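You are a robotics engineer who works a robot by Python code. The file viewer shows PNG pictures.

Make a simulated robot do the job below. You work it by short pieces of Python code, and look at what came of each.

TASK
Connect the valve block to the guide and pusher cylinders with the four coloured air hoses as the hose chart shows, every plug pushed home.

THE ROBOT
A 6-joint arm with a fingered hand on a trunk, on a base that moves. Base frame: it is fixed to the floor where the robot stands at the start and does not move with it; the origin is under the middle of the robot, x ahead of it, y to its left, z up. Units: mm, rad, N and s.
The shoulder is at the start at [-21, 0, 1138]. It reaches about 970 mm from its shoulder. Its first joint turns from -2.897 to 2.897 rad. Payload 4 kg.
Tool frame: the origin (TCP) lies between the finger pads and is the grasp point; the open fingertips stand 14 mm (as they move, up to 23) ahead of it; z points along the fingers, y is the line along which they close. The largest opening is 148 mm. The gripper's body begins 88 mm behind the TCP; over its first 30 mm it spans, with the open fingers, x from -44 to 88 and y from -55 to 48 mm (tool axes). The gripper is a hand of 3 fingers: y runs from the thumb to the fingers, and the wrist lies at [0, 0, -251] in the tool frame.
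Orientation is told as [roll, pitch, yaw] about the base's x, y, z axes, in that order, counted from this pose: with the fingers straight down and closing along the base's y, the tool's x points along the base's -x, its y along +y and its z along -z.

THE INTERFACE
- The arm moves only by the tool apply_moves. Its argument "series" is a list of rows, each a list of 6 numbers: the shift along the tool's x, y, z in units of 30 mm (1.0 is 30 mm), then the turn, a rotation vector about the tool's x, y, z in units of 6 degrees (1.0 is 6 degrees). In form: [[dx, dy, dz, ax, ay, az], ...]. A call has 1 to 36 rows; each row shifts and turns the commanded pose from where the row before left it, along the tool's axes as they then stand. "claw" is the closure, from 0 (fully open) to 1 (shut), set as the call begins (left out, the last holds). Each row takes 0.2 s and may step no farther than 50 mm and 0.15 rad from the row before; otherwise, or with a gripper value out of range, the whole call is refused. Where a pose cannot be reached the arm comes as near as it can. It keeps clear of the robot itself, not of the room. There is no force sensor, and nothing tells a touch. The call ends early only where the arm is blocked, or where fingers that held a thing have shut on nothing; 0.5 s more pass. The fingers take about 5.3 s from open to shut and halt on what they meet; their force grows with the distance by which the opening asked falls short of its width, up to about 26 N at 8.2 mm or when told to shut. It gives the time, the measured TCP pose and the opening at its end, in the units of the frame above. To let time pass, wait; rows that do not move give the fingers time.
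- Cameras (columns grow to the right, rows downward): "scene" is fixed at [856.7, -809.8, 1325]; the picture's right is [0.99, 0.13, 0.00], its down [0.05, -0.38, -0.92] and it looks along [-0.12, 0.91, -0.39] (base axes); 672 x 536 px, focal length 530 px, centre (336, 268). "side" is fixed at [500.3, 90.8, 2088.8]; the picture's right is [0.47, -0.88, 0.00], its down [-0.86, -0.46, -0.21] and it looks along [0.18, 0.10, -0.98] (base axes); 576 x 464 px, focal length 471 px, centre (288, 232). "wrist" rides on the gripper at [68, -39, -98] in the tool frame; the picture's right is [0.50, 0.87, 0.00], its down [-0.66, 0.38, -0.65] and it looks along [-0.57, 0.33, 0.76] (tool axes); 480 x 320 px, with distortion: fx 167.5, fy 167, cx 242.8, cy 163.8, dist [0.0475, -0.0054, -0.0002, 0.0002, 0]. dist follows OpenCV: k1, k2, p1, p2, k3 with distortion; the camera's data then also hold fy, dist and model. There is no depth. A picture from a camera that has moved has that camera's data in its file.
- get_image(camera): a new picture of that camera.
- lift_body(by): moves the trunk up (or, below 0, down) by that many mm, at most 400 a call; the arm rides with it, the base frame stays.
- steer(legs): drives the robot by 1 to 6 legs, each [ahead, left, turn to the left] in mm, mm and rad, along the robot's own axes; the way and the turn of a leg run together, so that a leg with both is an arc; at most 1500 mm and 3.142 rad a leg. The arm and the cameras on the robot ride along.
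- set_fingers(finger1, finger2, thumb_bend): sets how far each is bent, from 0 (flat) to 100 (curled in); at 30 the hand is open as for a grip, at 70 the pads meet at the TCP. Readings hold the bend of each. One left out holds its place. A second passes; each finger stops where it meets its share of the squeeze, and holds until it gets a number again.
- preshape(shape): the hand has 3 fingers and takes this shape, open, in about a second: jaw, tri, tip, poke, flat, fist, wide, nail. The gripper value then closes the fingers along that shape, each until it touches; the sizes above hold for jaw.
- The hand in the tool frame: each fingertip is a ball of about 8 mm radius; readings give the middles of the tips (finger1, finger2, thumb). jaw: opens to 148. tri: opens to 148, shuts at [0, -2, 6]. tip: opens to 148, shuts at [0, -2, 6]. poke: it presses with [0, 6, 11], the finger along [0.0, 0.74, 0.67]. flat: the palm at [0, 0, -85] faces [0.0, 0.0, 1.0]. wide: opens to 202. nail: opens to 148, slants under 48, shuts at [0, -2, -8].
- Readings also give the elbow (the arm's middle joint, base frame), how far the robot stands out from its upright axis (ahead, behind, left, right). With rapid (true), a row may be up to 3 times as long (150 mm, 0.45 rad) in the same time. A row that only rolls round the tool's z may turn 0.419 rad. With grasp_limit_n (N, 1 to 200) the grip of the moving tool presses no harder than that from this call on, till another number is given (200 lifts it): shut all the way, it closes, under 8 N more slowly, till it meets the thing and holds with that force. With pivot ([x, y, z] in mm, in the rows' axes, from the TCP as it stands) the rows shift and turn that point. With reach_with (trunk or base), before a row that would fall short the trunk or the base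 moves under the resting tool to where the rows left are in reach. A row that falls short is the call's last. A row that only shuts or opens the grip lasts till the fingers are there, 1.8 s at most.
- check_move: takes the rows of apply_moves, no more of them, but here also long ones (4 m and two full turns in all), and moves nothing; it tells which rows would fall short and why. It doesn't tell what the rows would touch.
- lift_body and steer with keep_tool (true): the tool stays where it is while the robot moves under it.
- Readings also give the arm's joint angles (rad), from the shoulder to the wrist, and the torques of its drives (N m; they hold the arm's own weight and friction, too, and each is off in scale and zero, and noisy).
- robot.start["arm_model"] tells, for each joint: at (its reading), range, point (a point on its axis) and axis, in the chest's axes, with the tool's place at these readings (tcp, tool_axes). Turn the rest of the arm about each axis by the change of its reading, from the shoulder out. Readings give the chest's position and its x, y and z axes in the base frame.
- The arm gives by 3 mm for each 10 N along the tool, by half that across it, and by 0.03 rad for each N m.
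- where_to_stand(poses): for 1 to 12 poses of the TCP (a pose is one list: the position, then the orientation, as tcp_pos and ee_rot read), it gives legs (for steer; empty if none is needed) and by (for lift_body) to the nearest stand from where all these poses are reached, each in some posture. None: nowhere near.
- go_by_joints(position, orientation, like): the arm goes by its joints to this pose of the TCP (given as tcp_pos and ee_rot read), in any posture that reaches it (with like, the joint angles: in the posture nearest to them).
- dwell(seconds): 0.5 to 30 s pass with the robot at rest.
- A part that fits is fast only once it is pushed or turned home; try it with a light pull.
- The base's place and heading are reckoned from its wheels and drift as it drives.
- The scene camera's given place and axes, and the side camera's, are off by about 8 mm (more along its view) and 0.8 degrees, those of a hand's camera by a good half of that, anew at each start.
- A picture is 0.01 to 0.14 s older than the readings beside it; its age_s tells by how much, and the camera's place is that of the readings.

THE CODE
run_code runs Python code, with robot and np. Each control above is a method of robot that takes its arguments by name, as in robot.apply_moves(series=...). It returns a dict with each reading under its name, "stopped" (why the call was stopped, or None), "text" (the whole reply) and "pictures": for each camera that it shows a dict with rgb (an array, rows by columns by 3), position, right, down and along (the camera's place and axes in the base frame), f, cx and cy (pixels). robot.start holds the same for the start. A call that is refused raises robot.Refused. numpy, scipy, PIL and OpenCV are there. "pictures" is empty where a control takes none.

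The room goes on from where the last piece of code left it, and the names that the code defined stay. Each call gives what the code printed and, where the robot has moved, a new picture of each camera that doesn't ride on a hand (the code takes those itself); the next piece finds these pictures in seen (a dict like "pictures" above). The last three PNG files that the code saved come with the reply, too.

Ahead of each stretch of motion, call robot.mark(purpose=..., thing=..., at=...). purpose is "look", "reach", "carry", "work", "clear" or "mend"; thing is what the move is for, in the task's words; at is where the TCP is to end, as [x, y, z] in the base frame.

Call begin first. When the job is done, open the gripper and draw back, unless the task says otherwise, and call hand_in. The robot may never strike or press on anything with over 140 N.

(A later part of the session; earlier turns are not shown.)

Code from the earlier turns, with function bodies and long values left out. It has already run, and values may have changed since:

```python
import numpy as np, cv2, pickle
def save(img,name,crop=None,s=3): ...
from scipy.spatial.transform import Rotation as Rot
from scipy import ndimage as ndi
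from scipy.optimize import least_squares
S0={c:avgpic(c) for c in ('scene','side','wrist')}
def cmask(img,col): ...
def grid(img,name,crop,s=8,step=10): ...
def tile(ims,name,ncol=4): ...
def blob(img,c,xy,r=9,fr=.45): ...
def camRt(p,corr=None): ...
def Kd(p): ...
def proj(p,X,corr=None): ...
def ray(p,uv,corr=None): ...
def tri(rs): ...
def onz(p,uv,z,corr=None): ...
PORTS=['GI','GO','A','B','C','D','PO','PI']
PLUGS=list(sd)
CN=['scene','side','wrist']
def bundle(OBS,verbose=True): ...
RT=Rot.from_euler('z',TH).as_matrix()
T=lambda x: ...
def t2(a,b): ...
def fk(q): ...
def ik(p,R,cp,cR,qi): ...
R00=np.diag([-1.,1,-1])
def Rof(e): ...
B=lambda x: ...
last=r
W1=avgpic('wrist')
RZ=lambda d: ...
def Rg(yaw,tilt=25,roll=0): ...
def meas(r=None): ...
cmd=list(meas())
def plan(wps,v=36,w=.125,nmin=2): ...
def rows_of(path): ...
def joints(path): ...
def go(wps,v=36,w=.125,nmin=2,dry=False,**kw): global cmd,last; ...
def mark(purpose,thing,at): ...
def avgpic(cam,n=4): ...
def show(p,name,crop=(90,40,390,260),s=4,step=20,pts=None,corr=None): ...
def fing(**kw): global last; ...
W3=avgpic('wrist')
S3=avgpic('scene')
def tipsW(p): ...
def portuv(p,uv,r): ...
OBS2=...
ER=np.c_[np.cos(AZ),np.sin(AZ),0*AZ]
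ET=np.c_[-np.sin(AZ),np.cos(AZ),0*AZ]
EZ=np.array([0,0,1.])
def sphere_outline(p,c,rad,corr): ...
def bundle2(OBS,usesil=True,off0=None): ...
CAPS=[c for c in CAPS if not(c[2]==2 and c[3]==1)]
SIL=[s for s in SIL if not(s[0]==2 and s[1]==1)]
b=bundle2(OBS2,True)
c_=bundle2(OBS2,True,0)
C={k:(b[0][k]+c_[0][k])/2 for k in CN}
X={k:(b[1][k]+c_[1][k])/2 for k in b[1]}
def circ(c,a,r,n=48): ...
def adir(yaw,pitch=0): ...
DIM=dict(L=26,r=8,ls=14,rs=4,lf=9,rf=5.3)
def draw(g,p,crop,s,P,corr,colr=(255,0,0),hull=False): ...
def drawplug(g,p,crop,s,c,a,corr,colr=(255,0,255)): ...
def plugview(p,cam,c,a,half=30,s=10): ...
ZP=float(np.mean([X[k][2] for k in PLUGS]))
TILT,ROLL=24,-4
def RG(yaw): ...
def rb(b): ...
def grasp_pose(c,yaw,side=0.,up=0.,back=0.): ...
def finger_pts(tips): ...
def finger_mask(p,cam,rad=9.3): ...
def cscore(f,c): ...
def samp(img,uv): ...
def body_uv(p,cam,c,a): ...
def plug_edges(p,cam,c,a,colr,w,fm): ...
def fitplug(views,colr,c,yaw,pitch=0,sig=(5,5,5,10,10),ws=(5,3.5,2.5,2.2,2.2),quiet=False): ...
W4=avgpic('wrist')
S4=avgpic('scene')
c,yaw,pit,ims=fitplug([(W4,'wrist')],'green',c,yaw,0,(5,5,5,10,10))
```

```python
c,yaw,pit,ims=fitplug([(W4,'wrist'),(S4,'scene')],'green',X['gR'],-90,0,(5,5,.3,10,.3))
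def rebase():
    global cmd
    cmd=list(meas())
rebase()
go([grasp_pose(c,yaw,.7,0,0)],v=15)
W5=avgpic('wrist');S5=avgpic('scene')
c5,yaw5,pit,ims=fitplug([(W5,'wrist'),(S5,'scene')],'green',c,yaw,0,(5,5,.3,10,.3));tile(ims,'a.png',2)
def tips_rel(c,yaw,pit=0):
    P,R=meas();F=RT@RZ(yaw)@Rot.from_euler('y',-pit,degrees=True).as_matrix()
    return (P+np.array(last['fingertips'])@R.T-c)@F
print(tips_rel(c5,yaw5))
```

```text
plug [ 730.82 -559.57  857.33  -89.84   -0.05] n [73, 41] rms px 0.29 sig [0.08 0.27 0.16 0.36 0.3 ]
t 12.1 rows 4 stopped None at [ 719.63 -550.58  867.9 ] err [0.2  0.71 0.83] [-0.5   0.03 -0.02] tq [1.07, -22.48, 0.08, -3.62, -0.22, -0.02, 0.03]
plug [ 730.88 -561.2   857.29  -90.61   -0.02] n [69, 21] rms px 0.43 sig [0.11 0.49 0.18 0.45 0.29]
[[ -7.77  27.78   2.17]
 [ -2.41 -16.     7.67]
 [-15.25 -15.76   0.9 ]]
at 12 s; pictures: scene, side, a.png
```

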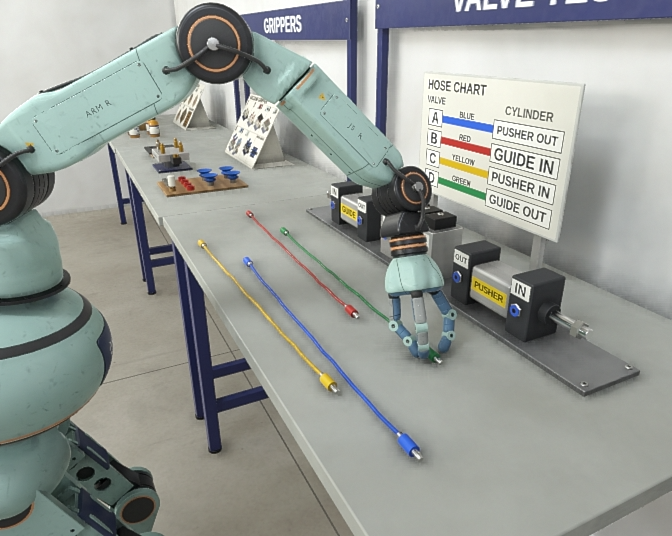

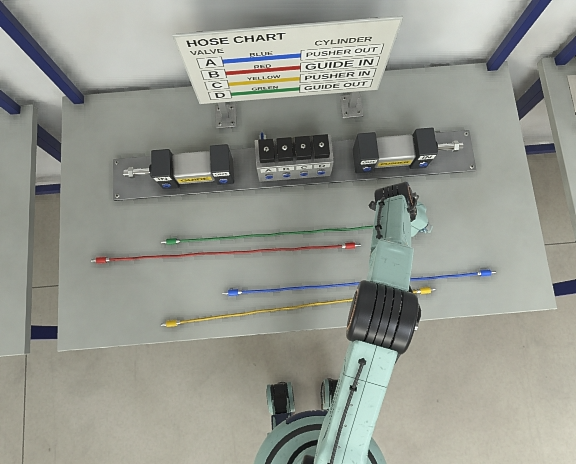

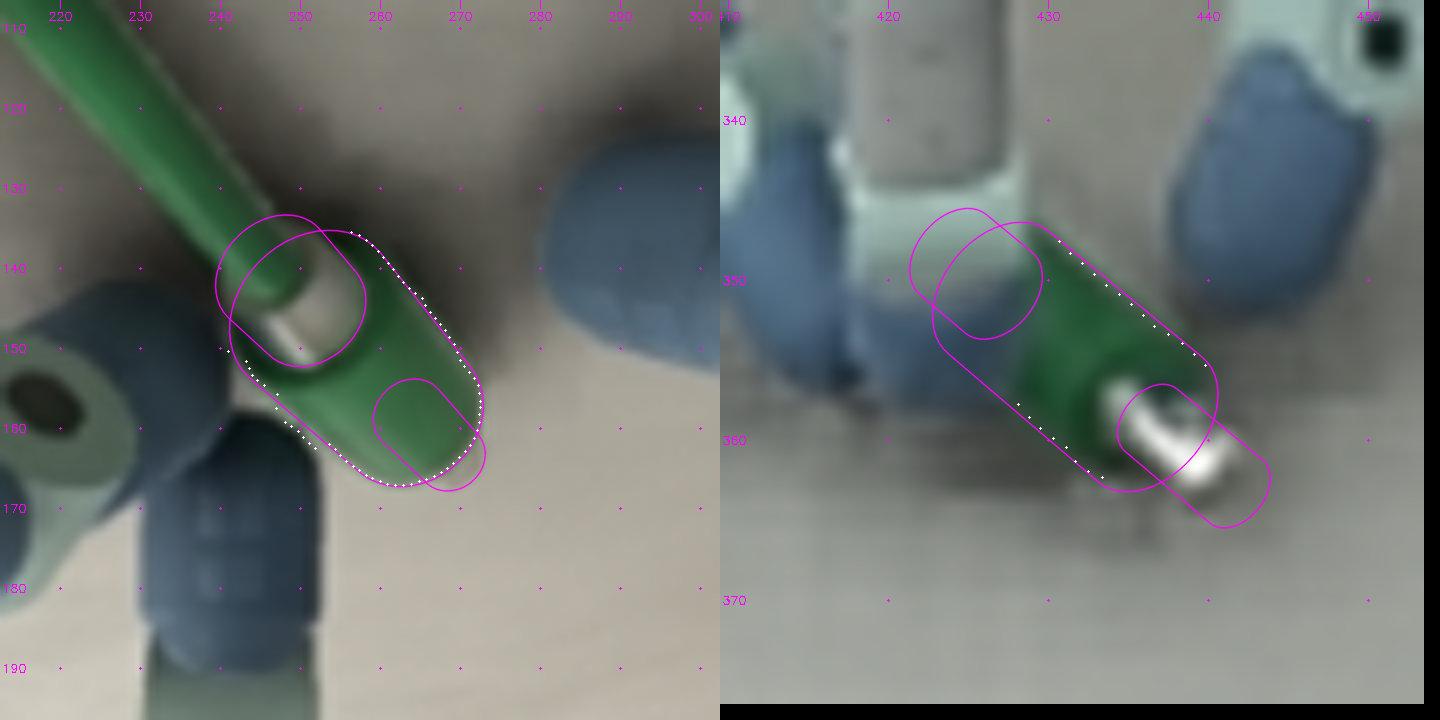

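```python
r=fing(finger1=64);print(r['text'])
W6=avgpic('wrist');S6=avgpic('scene')
c6,yaw6,pit6,ims=fitplug([(W6,'wrist'),(S6,'scene')],'green',c,yaw,0,(5,2,1,10,3));tile(ims,'a.png',2)
print(tips_rel(c6,yaw6,pit6))
```

```text
t 13.0 bend [56.0, 70.0, 70.0] tips [[26.9, 18.0, 8.3], [-6.9, 2.9, 6.3], [0.0, -10.0, 7.2]] w 23.5 stopped None err [1.07 2.05 0.73]
time_s: 13.0
tcp_pos: [903.6, -65.6, 867.8]
ee_rot: [0.339, -0.269, -2.068]
grip_width: 23.5
shape: fingers
bend: [56.0, 70.0, 70.0]
fingertips: [[26.9, 18.0, 8.3], [-6.9, 2.9, 6.3], [0.0, -10.0, 7.2]]
joint angles: [0.342, 0.864, 0.0, 1.384, -0.56, 0.771, 1.079]
joint torques: [1.33, -19.68, 0.16, -3.17, 0.01, 0.3, -0.09]
elbow: [591.2, -24.4, 1315.3]
trunk travel left (down, up): [-286.0, 31.0]
robot x, y, heading: [290.8, -91.6, 0.557]
stands out: [601.0, 269.0, 350.0, 338.0]
chest position: [247.5, -117.8, 1141.3]
chest axes: [[0.8408, 0.5281, -0.119], [-0.5319, 0.8468, -0.0003], [0.1006, 0.0636, 0.9929]]
plug [ 729.89 -559.61  858.05  -90.46    0.39] n [52, 13] rms px 0.25 sig [0.14 0.55 0.27 0.59 1.06]
[[ -5.25  22.34   0.86]
 [ -2.17 -14.13   6.8 ]
 [-15.16 -15.21   0.1 ]]
at 13 s; pictures: scene, side, a.png
```

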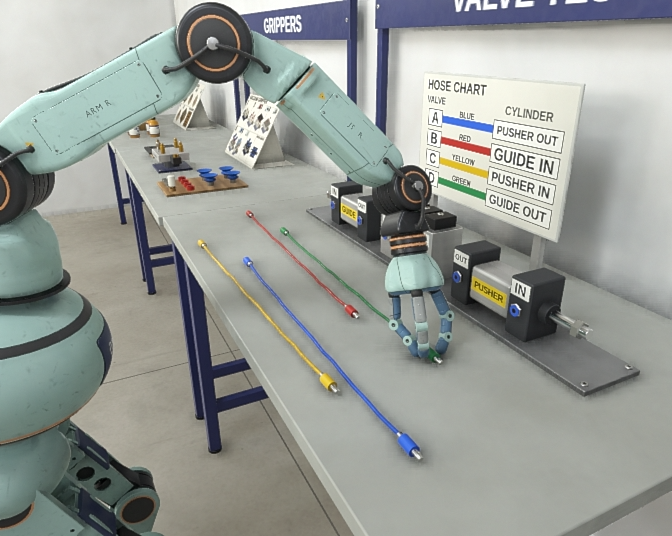

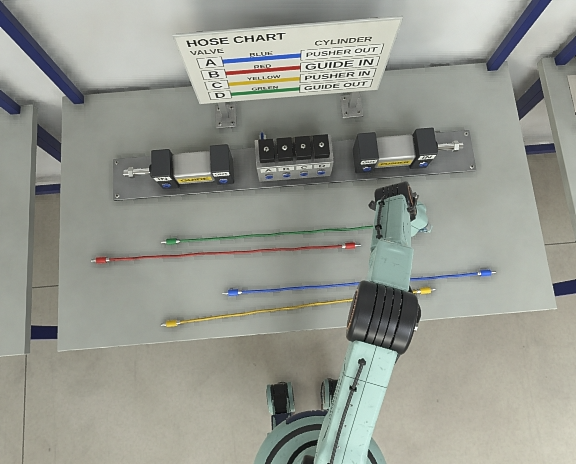

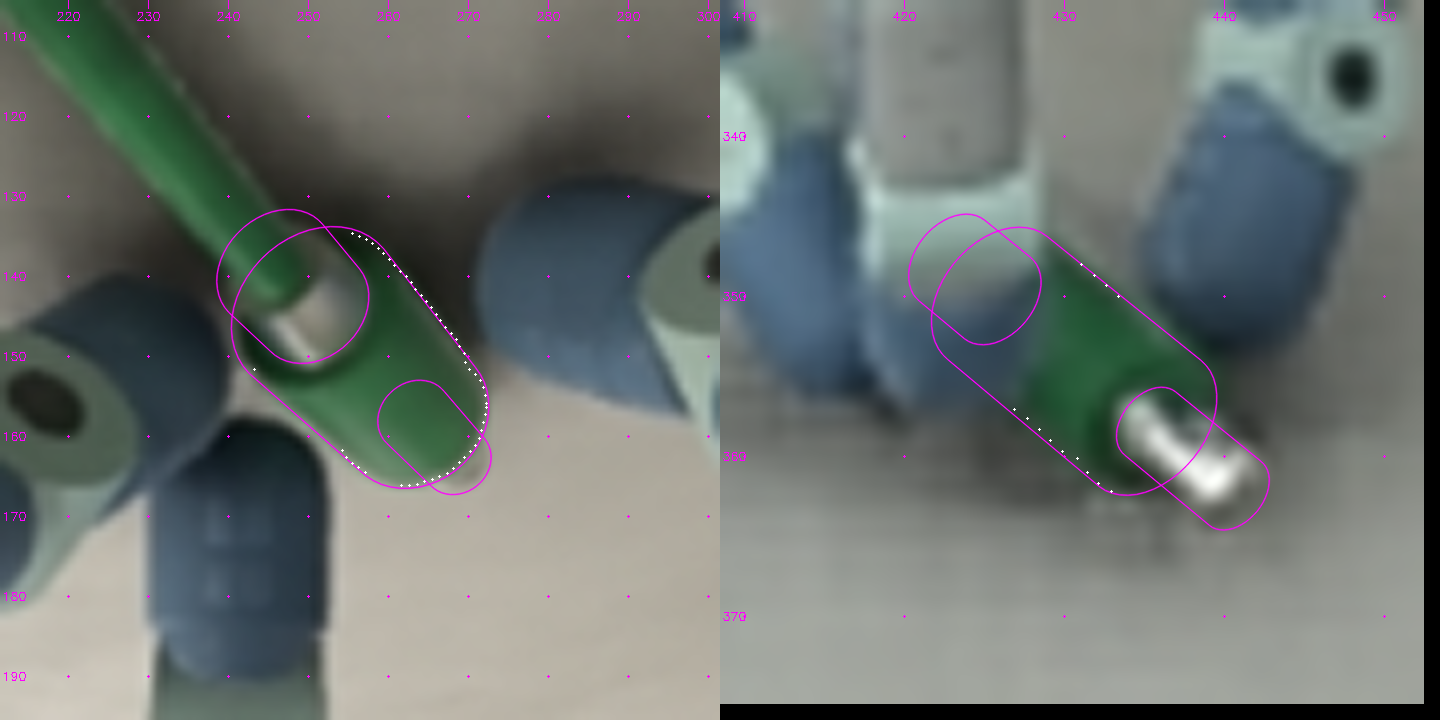

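```python
rebase()
mark('mend','green hose plug',cmd[0]+[0,0,1])
piv=cmd[0]+cmd[1]@np.array([0,-10,7]);dR=Rot.from_rotvec(adir(yaw)*np.radians(2)).as_matrix()
go([(piv+dR@(cmd[0]-piv)+[0,0,.8]+adir(yaw)*.8,dR@cmd[1])],nmin=3)
print(last['bend'],last['fingertips'])
W6=avgpic('wrist');S6=avgpic('scene')
c6,yaw6,pit6,ims=fitplug([(W6,'wrist'),(S6,'scene')],'green',c,yaw,0,(5,2,1,10,3));tile(ims,'a.png',2)
print(tips_rel(c6,yaw6,pit6))
```

```text
t 14.1 rows 3 stopped None at [ 720.63 -550.88  868.8 ] err [ 0.46 -0.83  0.01] [0.2  0.09 0.13] tq [1.99, -20.59, 0.16, -3.01, -0.24, 0.52, 0.03]
[57.0, 70.0, 67.0] [[25.1, 15.9, 9.0], [-6.9, 2.9, 6.3], [0.3, -10.9, 5.4]]
plug [ 730.58 -559.54  857.5   -90.65   -0.69] n [58, 13] rms px 0.31 sig [0.16 0.58 0.28 0.77 1.18]
[[ -4.27  19.41   2.45]
 [ -0.56 -14.56   8.14]
 [-15.04 -15.66   2.47]]
at 14 s; pictures: scene, side, a.png
```

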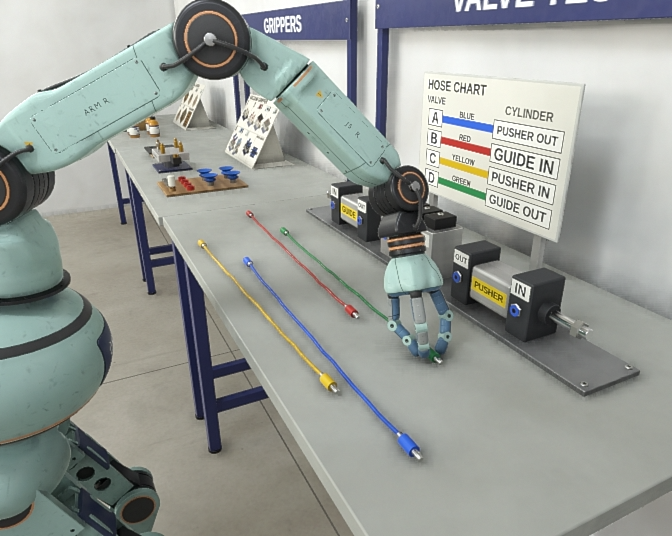

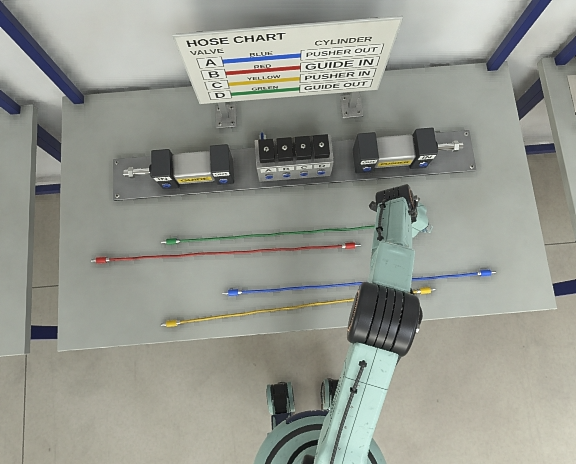

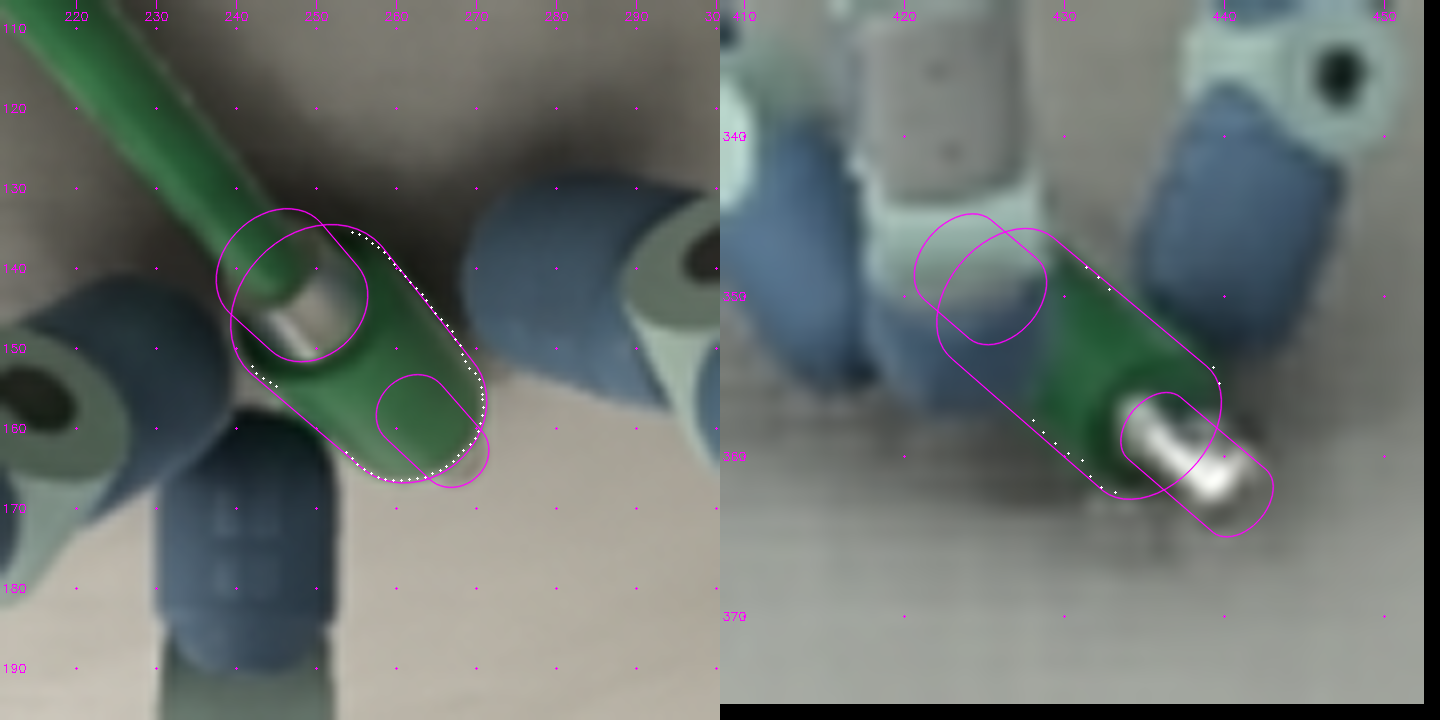

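```python
r=fing(finger1=57);print(r['joint torques'],tips_rel(c,yaw))
r=fing(finger1=64);print(r['joint torques'])
W6=avgpic('wrist');S6=avgpic('scene')
c6,yaw6,pit6,ims=fitplug([(W6,'wrist'),(S6,'scene')],'green',c,yaw,0,(5,2,1,10,3));tile(ims,'a.png',2)
print(tips_rel(c6,yaw6,pit6))
```

```text
t 15.4 bend [56.0, 70.0, 68.0] tips [[29.4, 17.0, 5.9], [-6.9, 2.9, 6.3], [0.2, -10.5, 5.4]] w 25.3 stopped None err [-0.96 -3.01  0.41]
[0.44, -20.98, 0.21, -3.61, 0.02, 0.17, 0.04] [[ -4.2   22.12   5.09]
 [  1.47 -16.24   8.74]
 [-12.73 -17.04   3.41]]
t 16.7 bend [66.0, 69.0, 65.0] tips [[14.3, 8.0, 5.6], [-9.9, 1.8, 5.7], [-0.1, -13.4, 3.6]] w 11.5 stopped None err [-0.85 -2.84  0.31]
[0.9, -21.18, 0.18, -3.63, -0.13, 0.28, 0.03]
numpy/_core/fromnumeric.py:3860: RuntimeWarning: Mean of empty slice.
  return _methods._mean(a, axis=axis, dtype=dtype,
numpy/_core/_methods.py:144: RuntimeWarning: invalid value encountered in scalar divide
  ret = ret.dtype.type(ret / rcount)
plug [ 730.82 -559.57  857.33  -89.84    0.  ] n [0, 0] rms px nan sig [ 5.  2.  1. 10.  3.]
[[ -4.67   4.67   5.89]
 [  1.57 -19.24   9.54]
 [-15.78 -18.62   4.06]]
at 17 s; pictures: scene, side, a.png
```

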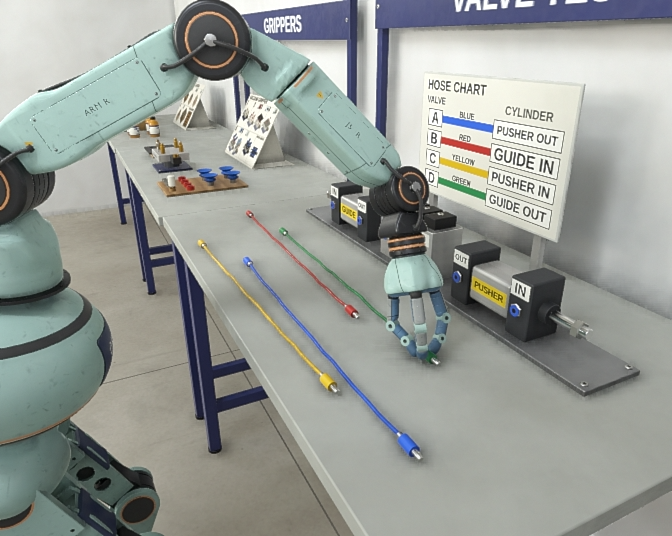

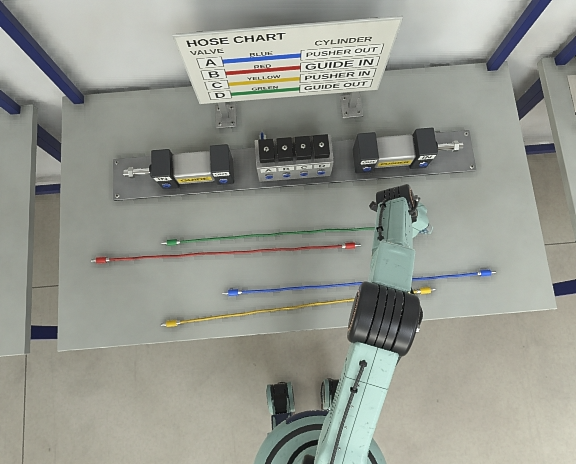

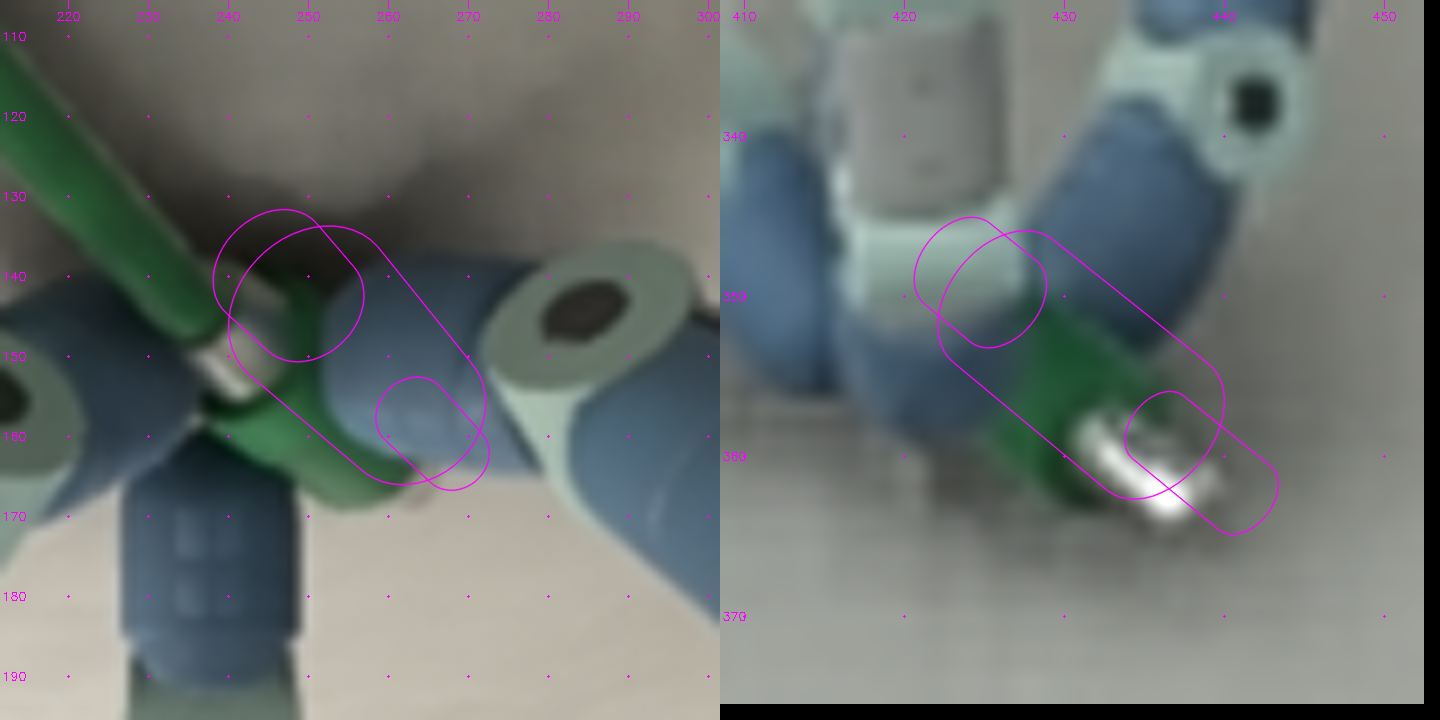

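```python
c6,yaw6,pit6,ims=fitplug([(W6,'wrist'),(S6,'scene')],'green',c+B([-6,0,0]),yaw+2,0,(5,2,1,10,3))
print(tips_rel(c6,yaw6,pit6))
def handview(p,cam,c,a,half,s):
    u,v=proj(p,c,C[cam]).round().astype(int);crop=(max(u-half,0),max(v-half,0),u+half,v+half)
    q=np.clip(255*(p['rgb']/255.)**.7,0,255).astype(np.uint8)
    g=grid(q,None,crop,s,10);drawplug(g,p,crop,s,c,a,C[cam])
    for x in tipsW(p):draw_uv=(sphere_outline(p,x,8,C[cam])-crop[:2]+.5)*s;cv2.polylines(g,[(draw_uv*8).astype(np.int32)],True,(255,255,0),1,cv2.LINE_AA,3)
    return g
tile([handview(W6,'wrist',c6,adir(yaw6,pit6),45,8),handview(S6,'scene',c6,adir(yaw6,pit6),30,12),handview(W5,'wrist',c,adir(yaw),45,8),handview(S5,'scene',c,adir(yaw),30,12)],'a.png',2)
show(W6,'b.png',(0,0,480,320),3,pts=[X[k] for k in ['PI','s1','s2','bR','yR']])
```

```text
plug [ 723.91 -560.58  858.21  -86.56   -1.38] n [13, 9] rms px 0.26 sig [0.29 0.94 0.32 1.41 1.36]
[[ -5.11  11.9    4.89]
 [ -0.34 -12.33   8.66]
 [-17.49 -10.72   2.76]]
at 17 s; pictures: a.png, b.png
```

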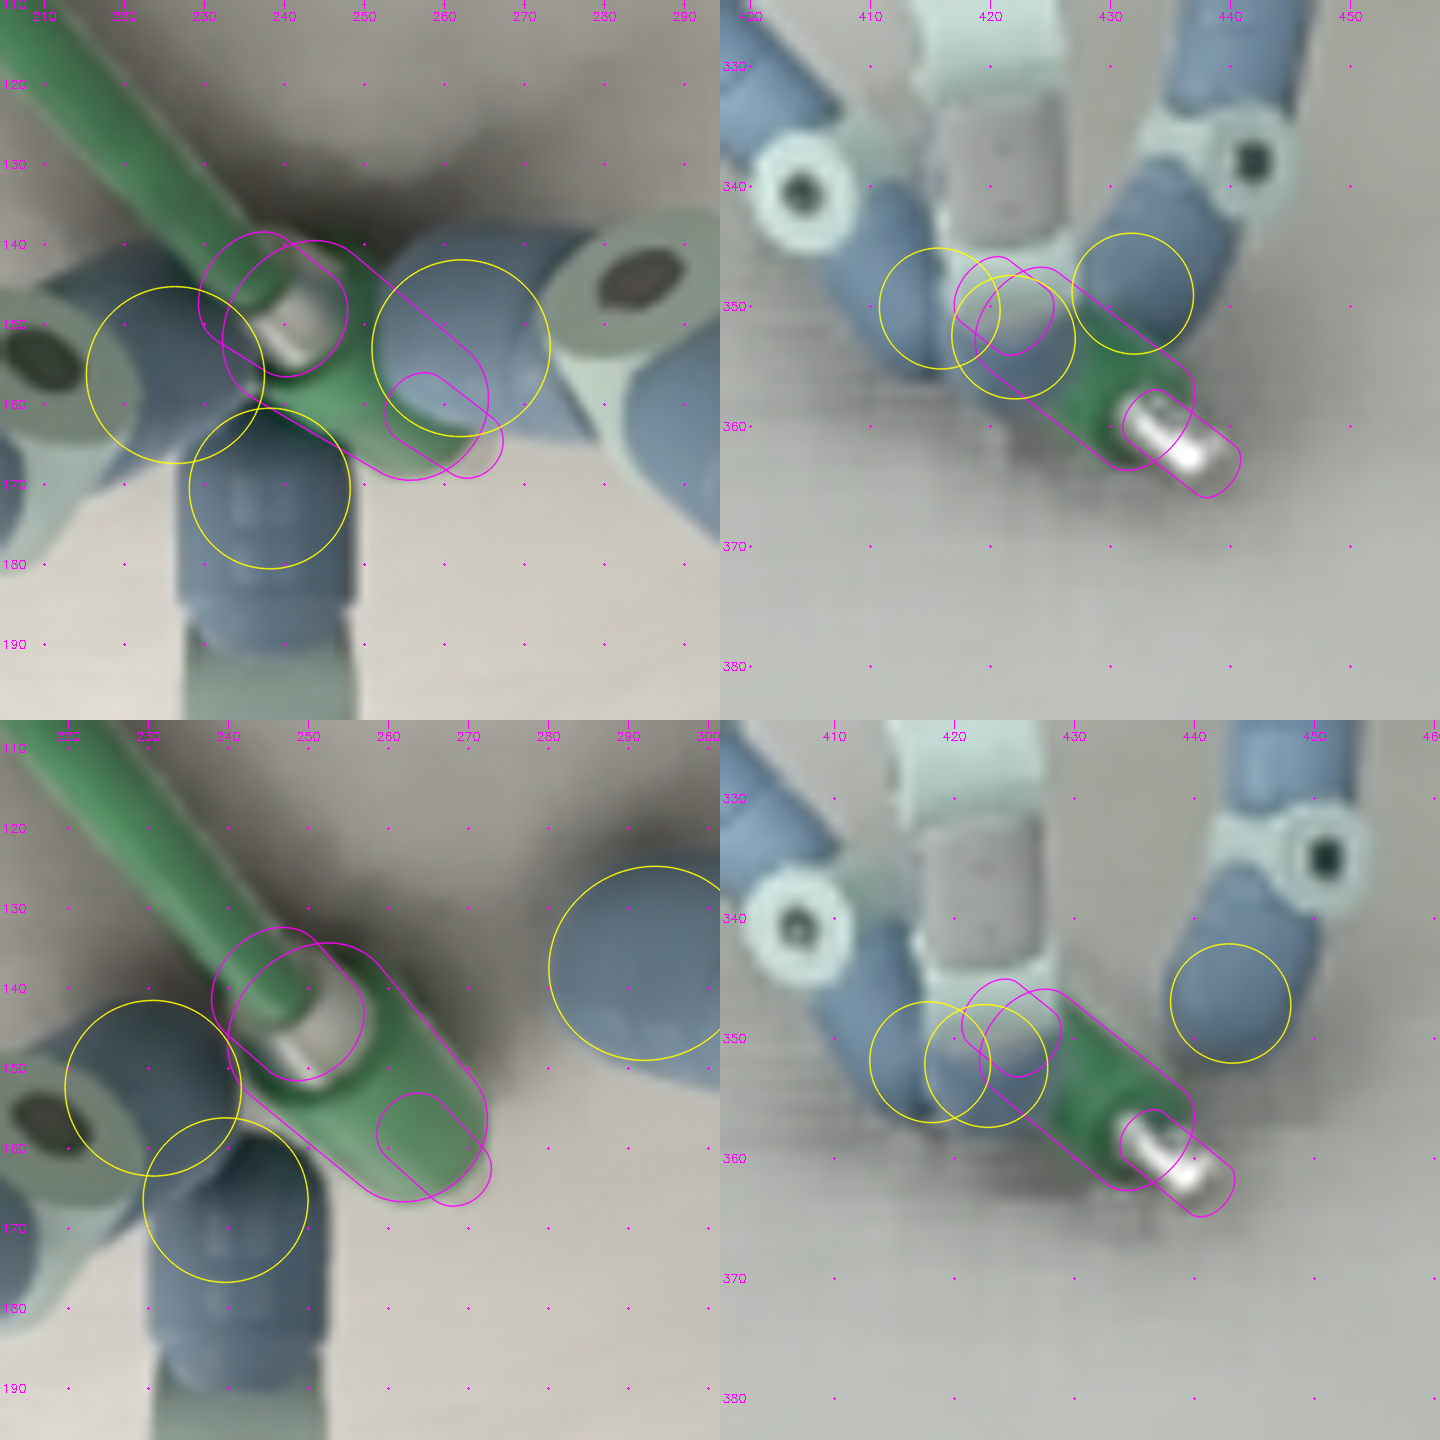

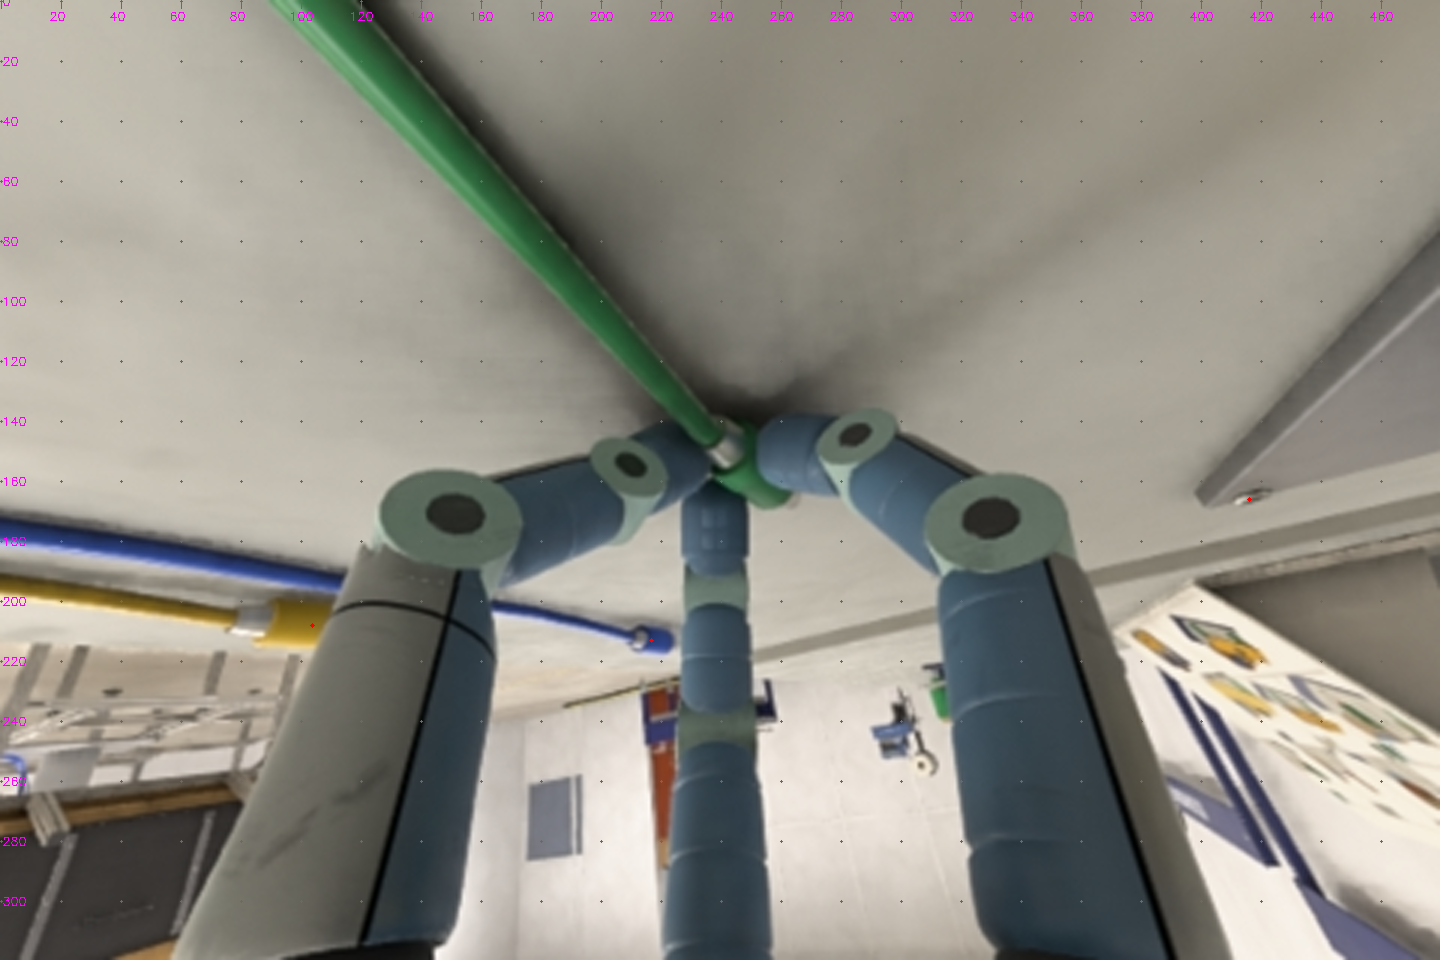

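```python
rebase()
mark('carry','green hose plug',cmd[0]+[0,0,10])
go([(cmd[0]+B([0,1,10]),cmd[1])],v=10)
W7=avgpic('wrist');S7=avgpic('scene');print(last['bend'],last['fingertips'])
c7,yaw7,pit7,ims=fitplug([(W7,'wrist'),(S7,'scene')],'green',c6+W7['tool'][0]-W6['tool'][0],yaw6,pit6,(5,2,3,10,10))
print(tips_rel(c7,yaw7,pit7))
fing(finger1=68)
W8=avgpic('wrist');S8=avgpic('scene')
c8,yaw8,pit8,ims=fitplug([(W8,'wrist'),(S8,'scene')],'green',c7+B([-2,0,0]),yaw7,pit7,(5,2,3,10,10))
print(tips_rel(c8,yaw8,pit8))
tile([handview(W7,'wrist',c7,adir(yaw7,pit7),45,8),handview(S7,'scene',c7,adir(yaw7,pit7),30,12),handview(W8,'wrist',c8,adir(yaw8,pit8),45,8),handview(S8,'scene',c8,adir(yaw8,pit8),30,12)],'a.png',2)
```

```text
t 17.8 rows 3 stopped None at [ 719.13 -550.61  877.1 ] err [-0.19  1.27 -2.  ] [ 0.1   0.05 -0.08] tq [0.71, -23.68, 0.14, -4.33, -0.37, 0.23, 0.06]
[65.0, 70.0, 67.0] [[15.3, 9.9, 5.8], [-7.9, 2.3, 5.9], [0.5, -11.0, 5.0]]
plug [ 723.72 -558.31  866.21  -86.56   -1.38] n [0, 0] rms px nan sig [ 5.  2.  3. 10. 10.]
[[ -3.88  13.65   5.11]
 [ -0.67 -10.36   8.15]
 [-15.21  -9.15   2.21]]
t 19.1 bend [68.0, 70.0, 69.0] tips [[10.6, 5.6, 7.0], [-7.2, 3.3, 6.6], [-0.4, -10.0, 6.0]] w 3.9 stopped None err [-0.27  1.33 -1.7 ]
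plug [ 721.72 -558.31  866.21  -86.56   -1.38] n [0, 0] rms px nan sig [ 5.  2.  3. 10. 10.]
[[ -4.91   9.33   4.  ]
 [  0.21  -7.41   7.99]
 [-13.56  -7.62   2.18]]
at 19 s; pictures: scene, side, a.png
```

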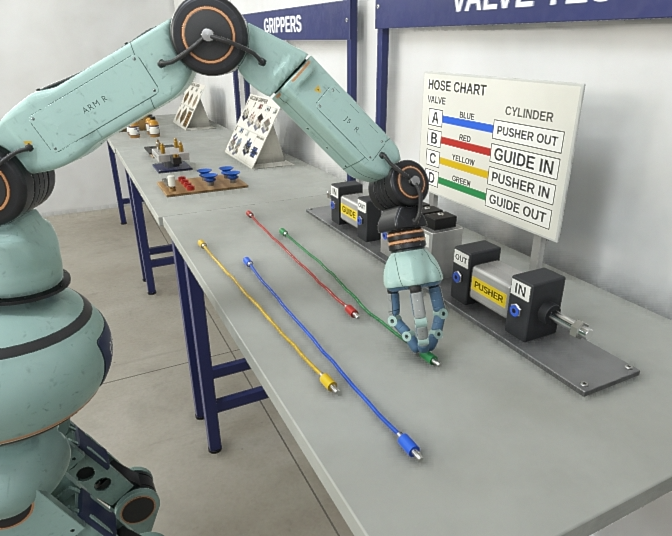

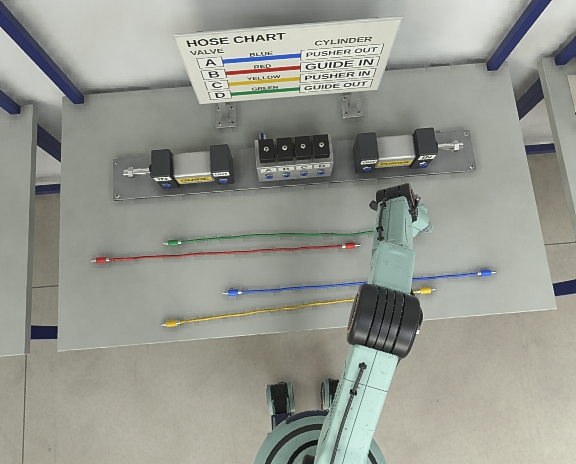

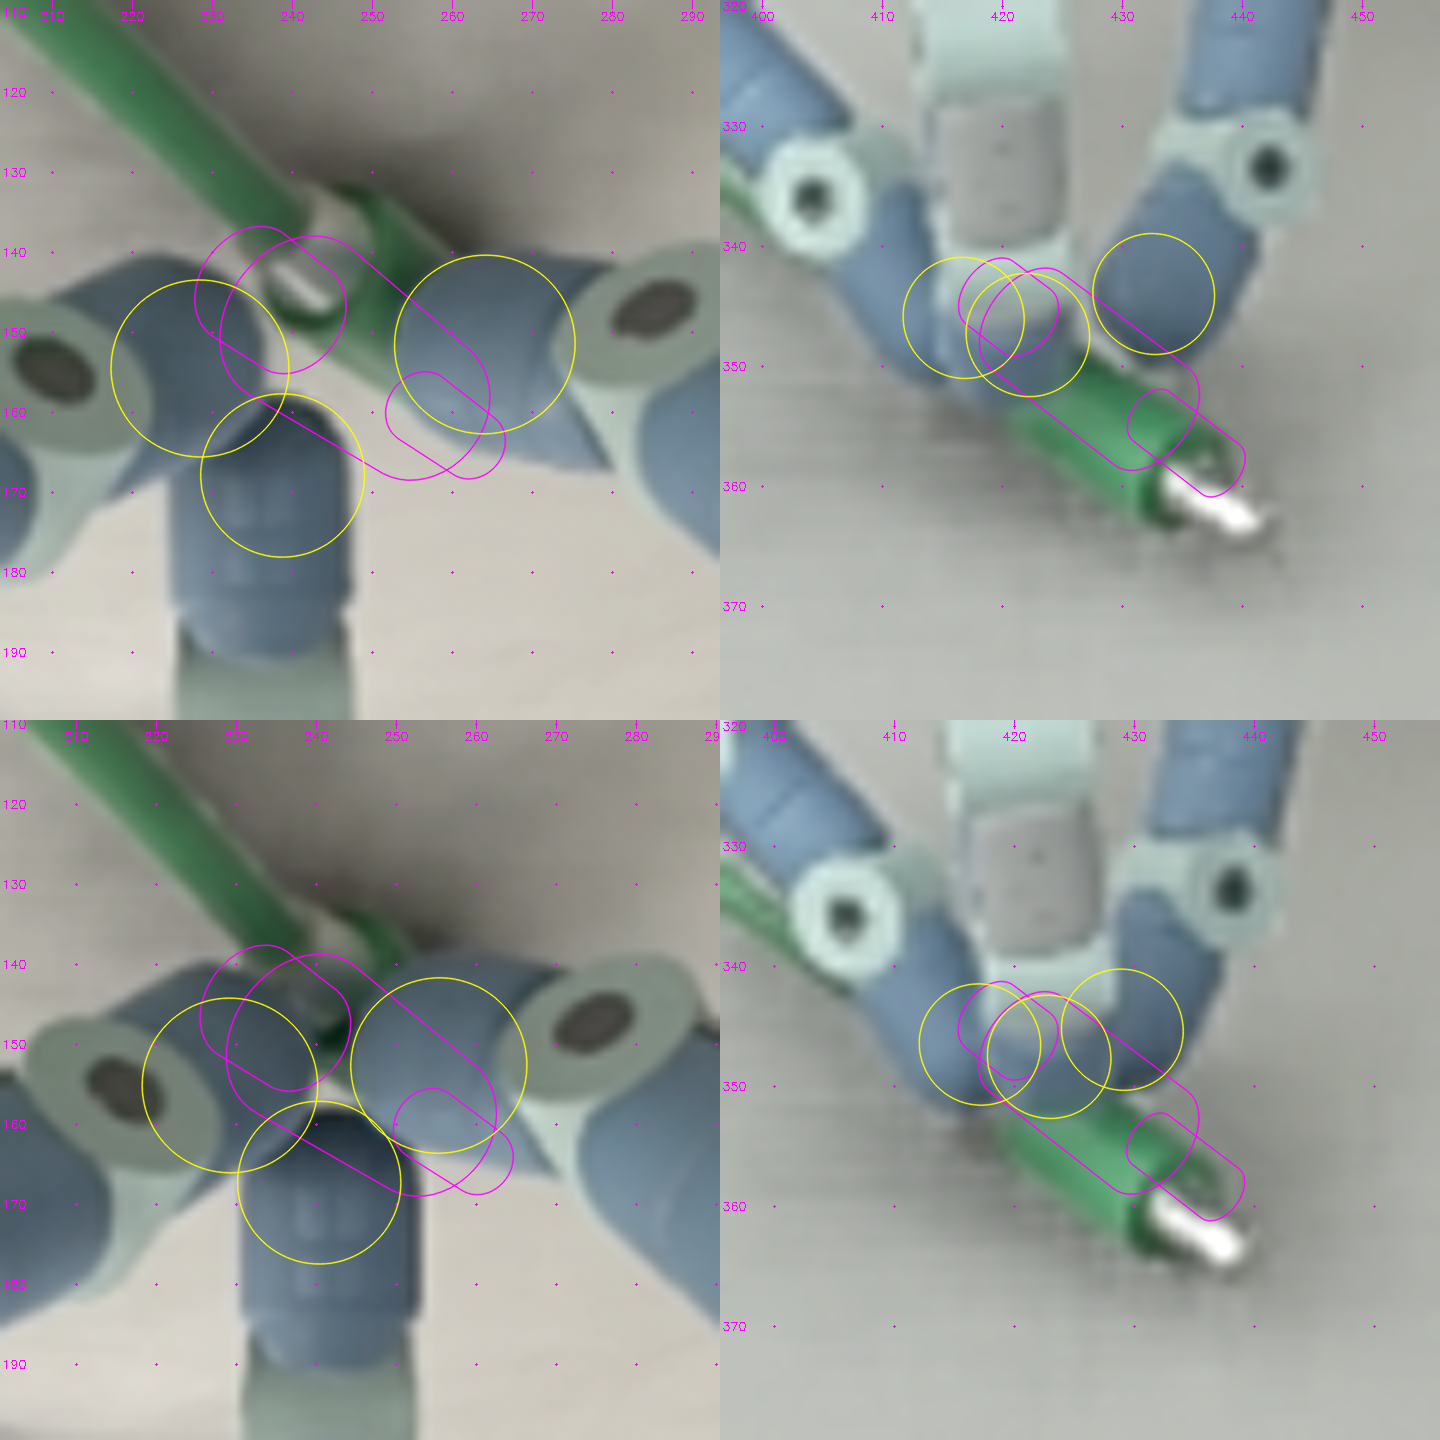

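```python
def Rg(yaw,tilt=10,roll=0):
    return RT@RZ(yaw)@Rot.from_euler('x',roll,degrees=True).as_matrix()@Rot.from_euler('y',-tilt,degrees=True).as_matrix()@RZ(-90)@R00
TILT=10
PIN=np.array([0,9.5,6.2])
def grasp_pose(c,yaw,up=0.,back=4.,side=0.):
    R=Rg(yaw,TILT);F=RT@RZ(yaw)
    return np.r_[c[:2],ZP]+F@np.array([-back,side,up])-R@PIN,R
rebase();c=B([725,-561,ZP]);yaw=-82
mark('mend','green hose plug',grasp_pose(c,yaw)[0])
go([(cmd[0]+[0,0,14],cmd[1]),grasp_pose(c,yaw,32)])
r=fing(finger1=61,finger2=61,thumb_bend=100)
W9=avgpic('wrist');S9=avgpic('scene')
c,yaw,pit,ims=fitplug([(W9,'wrist'),(S9,'scene')],'green',c,yaw,0,(5,5,2,10,1))
tile([show(W9,None,(120,60,360,300),3),handview(S9,'scene',c+[0,0,50],adir(yaw),60,6)]+ims,'a.png',2)
```

```text
t 20.9 rows 7 stopped None at [ 722.65 -547.06  895.3 ] err [-0.34 -0.35  0.78] [-0.11 -0.25 -0.22] tq [1.14, -23.84, 0.23, -4.78, -0.03, -0.2, -0.08]
t 22.2 bend [61.0, 61.0, 100.0] tips [[20.7, 12.3, 5.6], [-21.6, 12.2, 5.1], [0.1, 27.8, -38.2]] w 36.7 stopped None err [-0.37 -0.21  0.78]
plug [ 725.32 -566.55  858.09  -83.15    0.62] n [39, 39] rms px 0.54 sig [0.15 0.42 0.21 0.67 0.8 ]
at 22 s; pictures: scene, side, a.png
```

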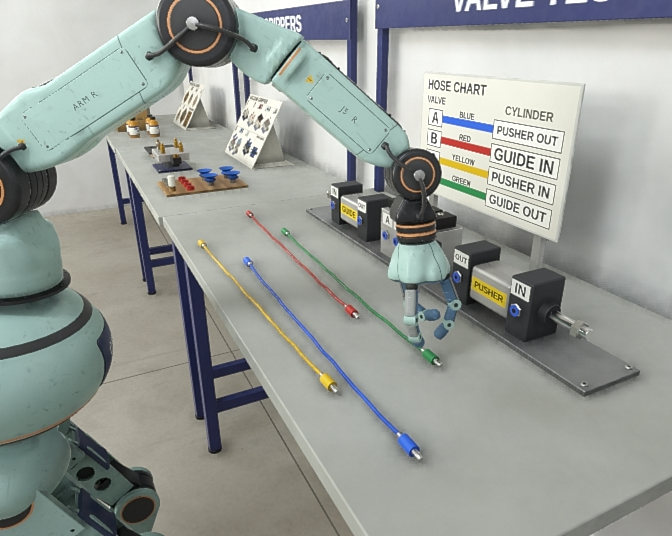

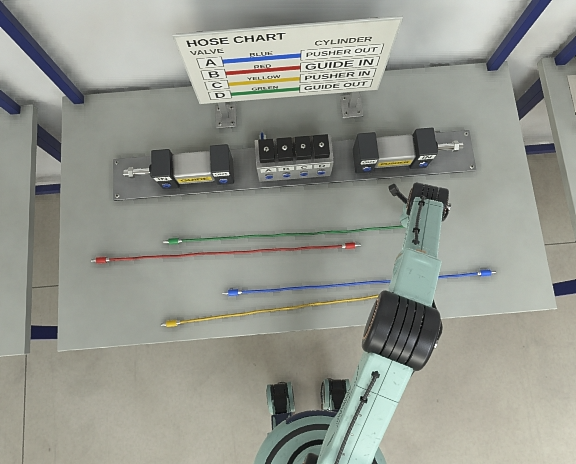

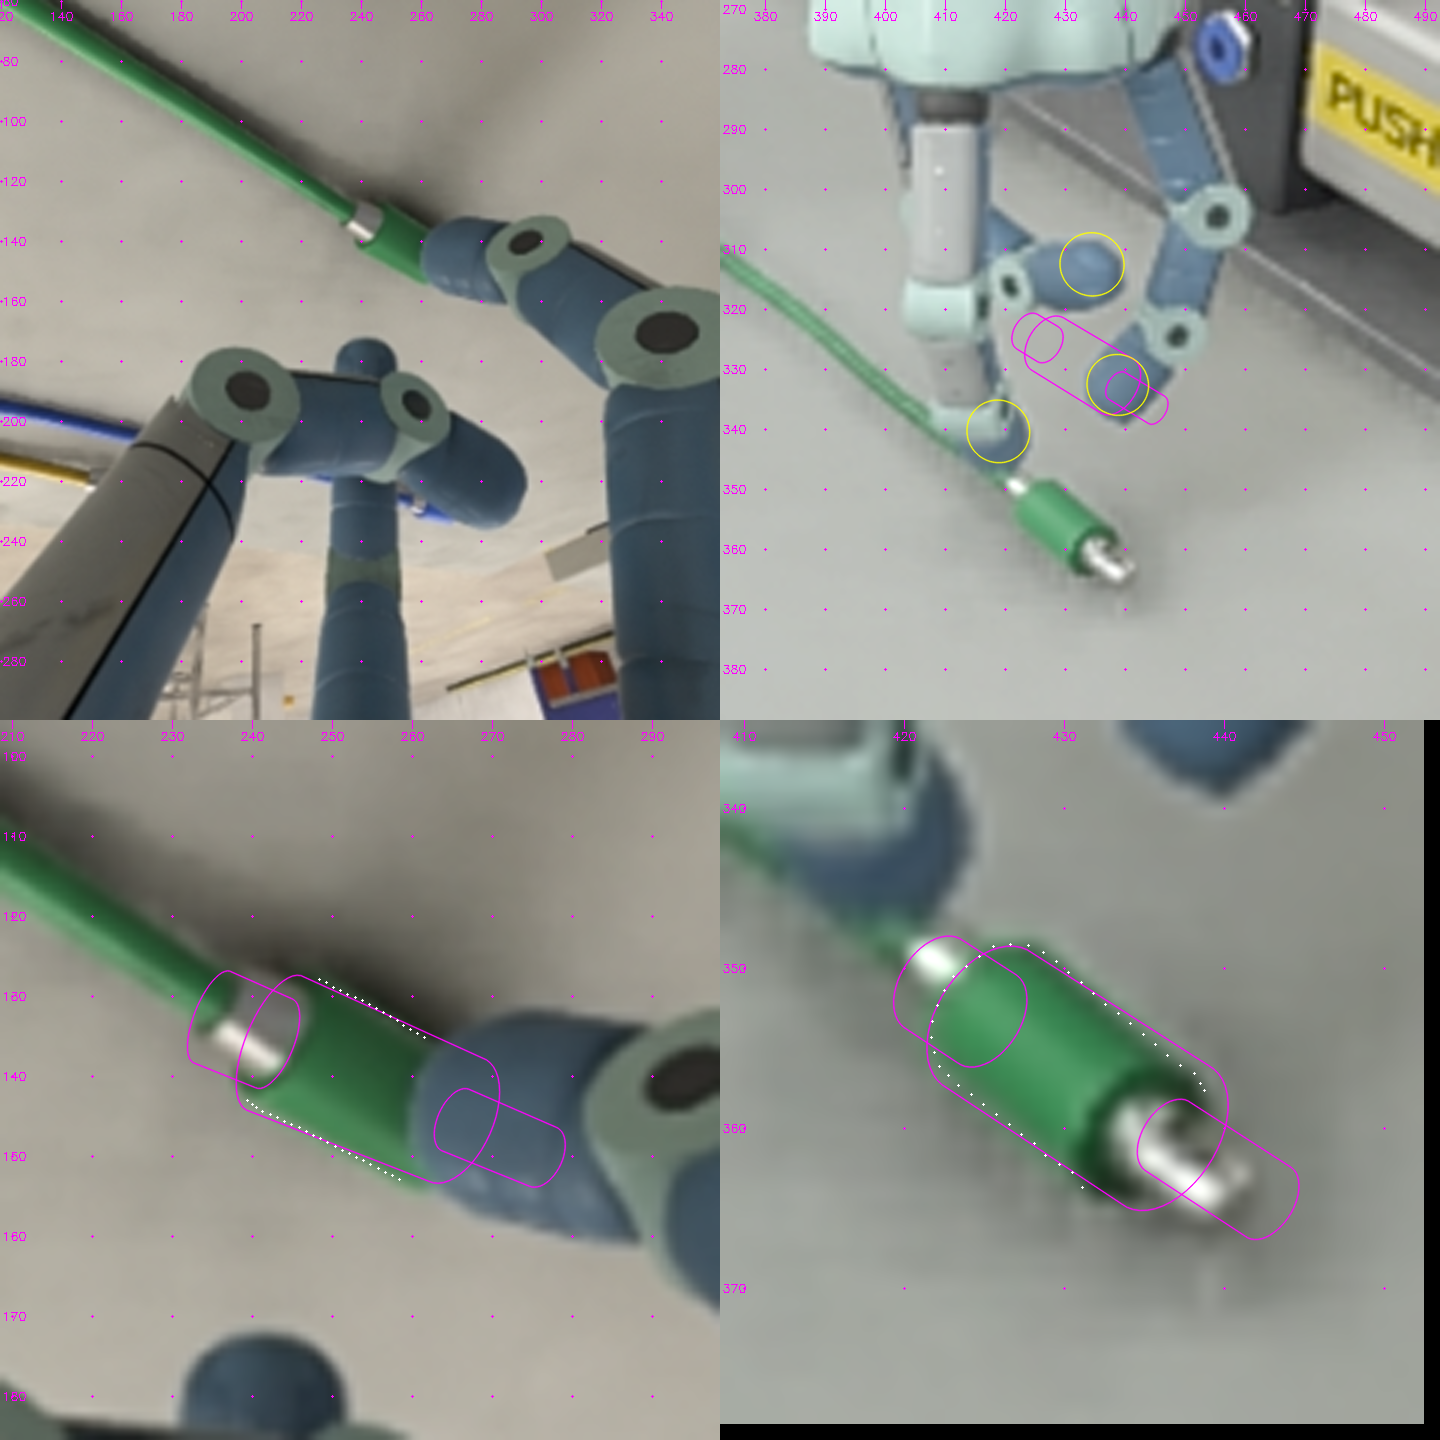

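```python
def finger_pts(tips):
    out=[]
    for f in range(3):
        r=tips[f]@ER[f];z=tips[f][2];k=(-0.15 if z>0 else .45) if f==2 else .67
        def ch(x):
            a=np.array([x[0],x[0]-x[1],x[0]-x[1]*(1+k)]);L=np.array([49,34.2,22])
            return np.c_[37.5+np.r_[0,np.cumsum(L*np.sin(a))],-88+np.r_[0,np.cumsum(L*np.cos(a))]]
        s=least_squares(lambda x:ch(x)[-1]-[r,z],[.3,.6]);P=ch(s.x)
        out.append(np.outer(P[:,0],ER[f])+np.outer(P[:,1],EZ)+np.outer([0,.5,.85,1],ET[f])*(tips[f]@ET[f]))
    return out
c,yaw,pit,ims=fitplug([(S9,'scene')],'green',c,yaw,0,(5,5,.1,10,.3))
c,yaw,pit,ims=fitplug([(W9,'wrist')],'green',c,yaw,0,(5,.5,.1,10,.3))
TILT=22;yaw=-84.5
fing(finger1=63.3,finger2=63.3)
rebase()
go([grasp_pose(c,yaw,14),grasp_pose(c,yaw,1.5)],v=14)
print(last['fingertips'])
W10=avgpic('wrist');S10=avgpic('scene')
c1,yaw1,pit1,ims=fitplug([(W10,'wrist'),(S10,'scene')],'green',c,yaw,0,(5,5,.5,10,1));print(tips_rel(c1,yaw1))
tile([handview(W10,'wrist',c1,adir(yaw1),45,8),handview(S10,'scene',c1,adir(yaw1),30,12)],'a.png',2)
```

```text
plug [ 725.21 -566.39  858.1   -83.17    0.02] n [38] rms px 0.41 sig [0.32 0.49 0.1  1.58 0.3 ]
plug [ 725.34 -567.    858.11  -83.5    -0.01] n [40] rms px 0.53 sig [0.16 0.74 0.1  0.64 0.3 ]
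t 23.3 bend [63.0, 63.0, 100.0] tips [[17.7, 10.0, 6.0], [-18.4, 9.8, 5.8], [0.1, 27.8, -38.2]] w 36.2 stopped None err [-0.37 -0.21  0.78]
t 24.7 rows 5 stopped None at [ 723.94 -552.21  861.6 ] err [ 0.06 -0.26 -0.15] [0.06 0.01 0.1 ] tq [0.63, -22.4, 0.27, -3.88, -0.22, -0.08, 0.04]
[[17.7, 10.0, 6.0], [-18.4, 9.8, 5.8], [0.1, 27.8, -38.2]]
plug [ 725.08 -566.06  858.17  -90.73    1.03] n [45, 23] rms px 0.21 sig [0.15 0.26 0.15 0.74 0.78]
[[ -4.34  17.55   1.6 ]
 [ -0.62 -18.36   1.71]
 [ -2.4    0.06  49.25]]
at 25 s; pictures: scene, side, a.png
```

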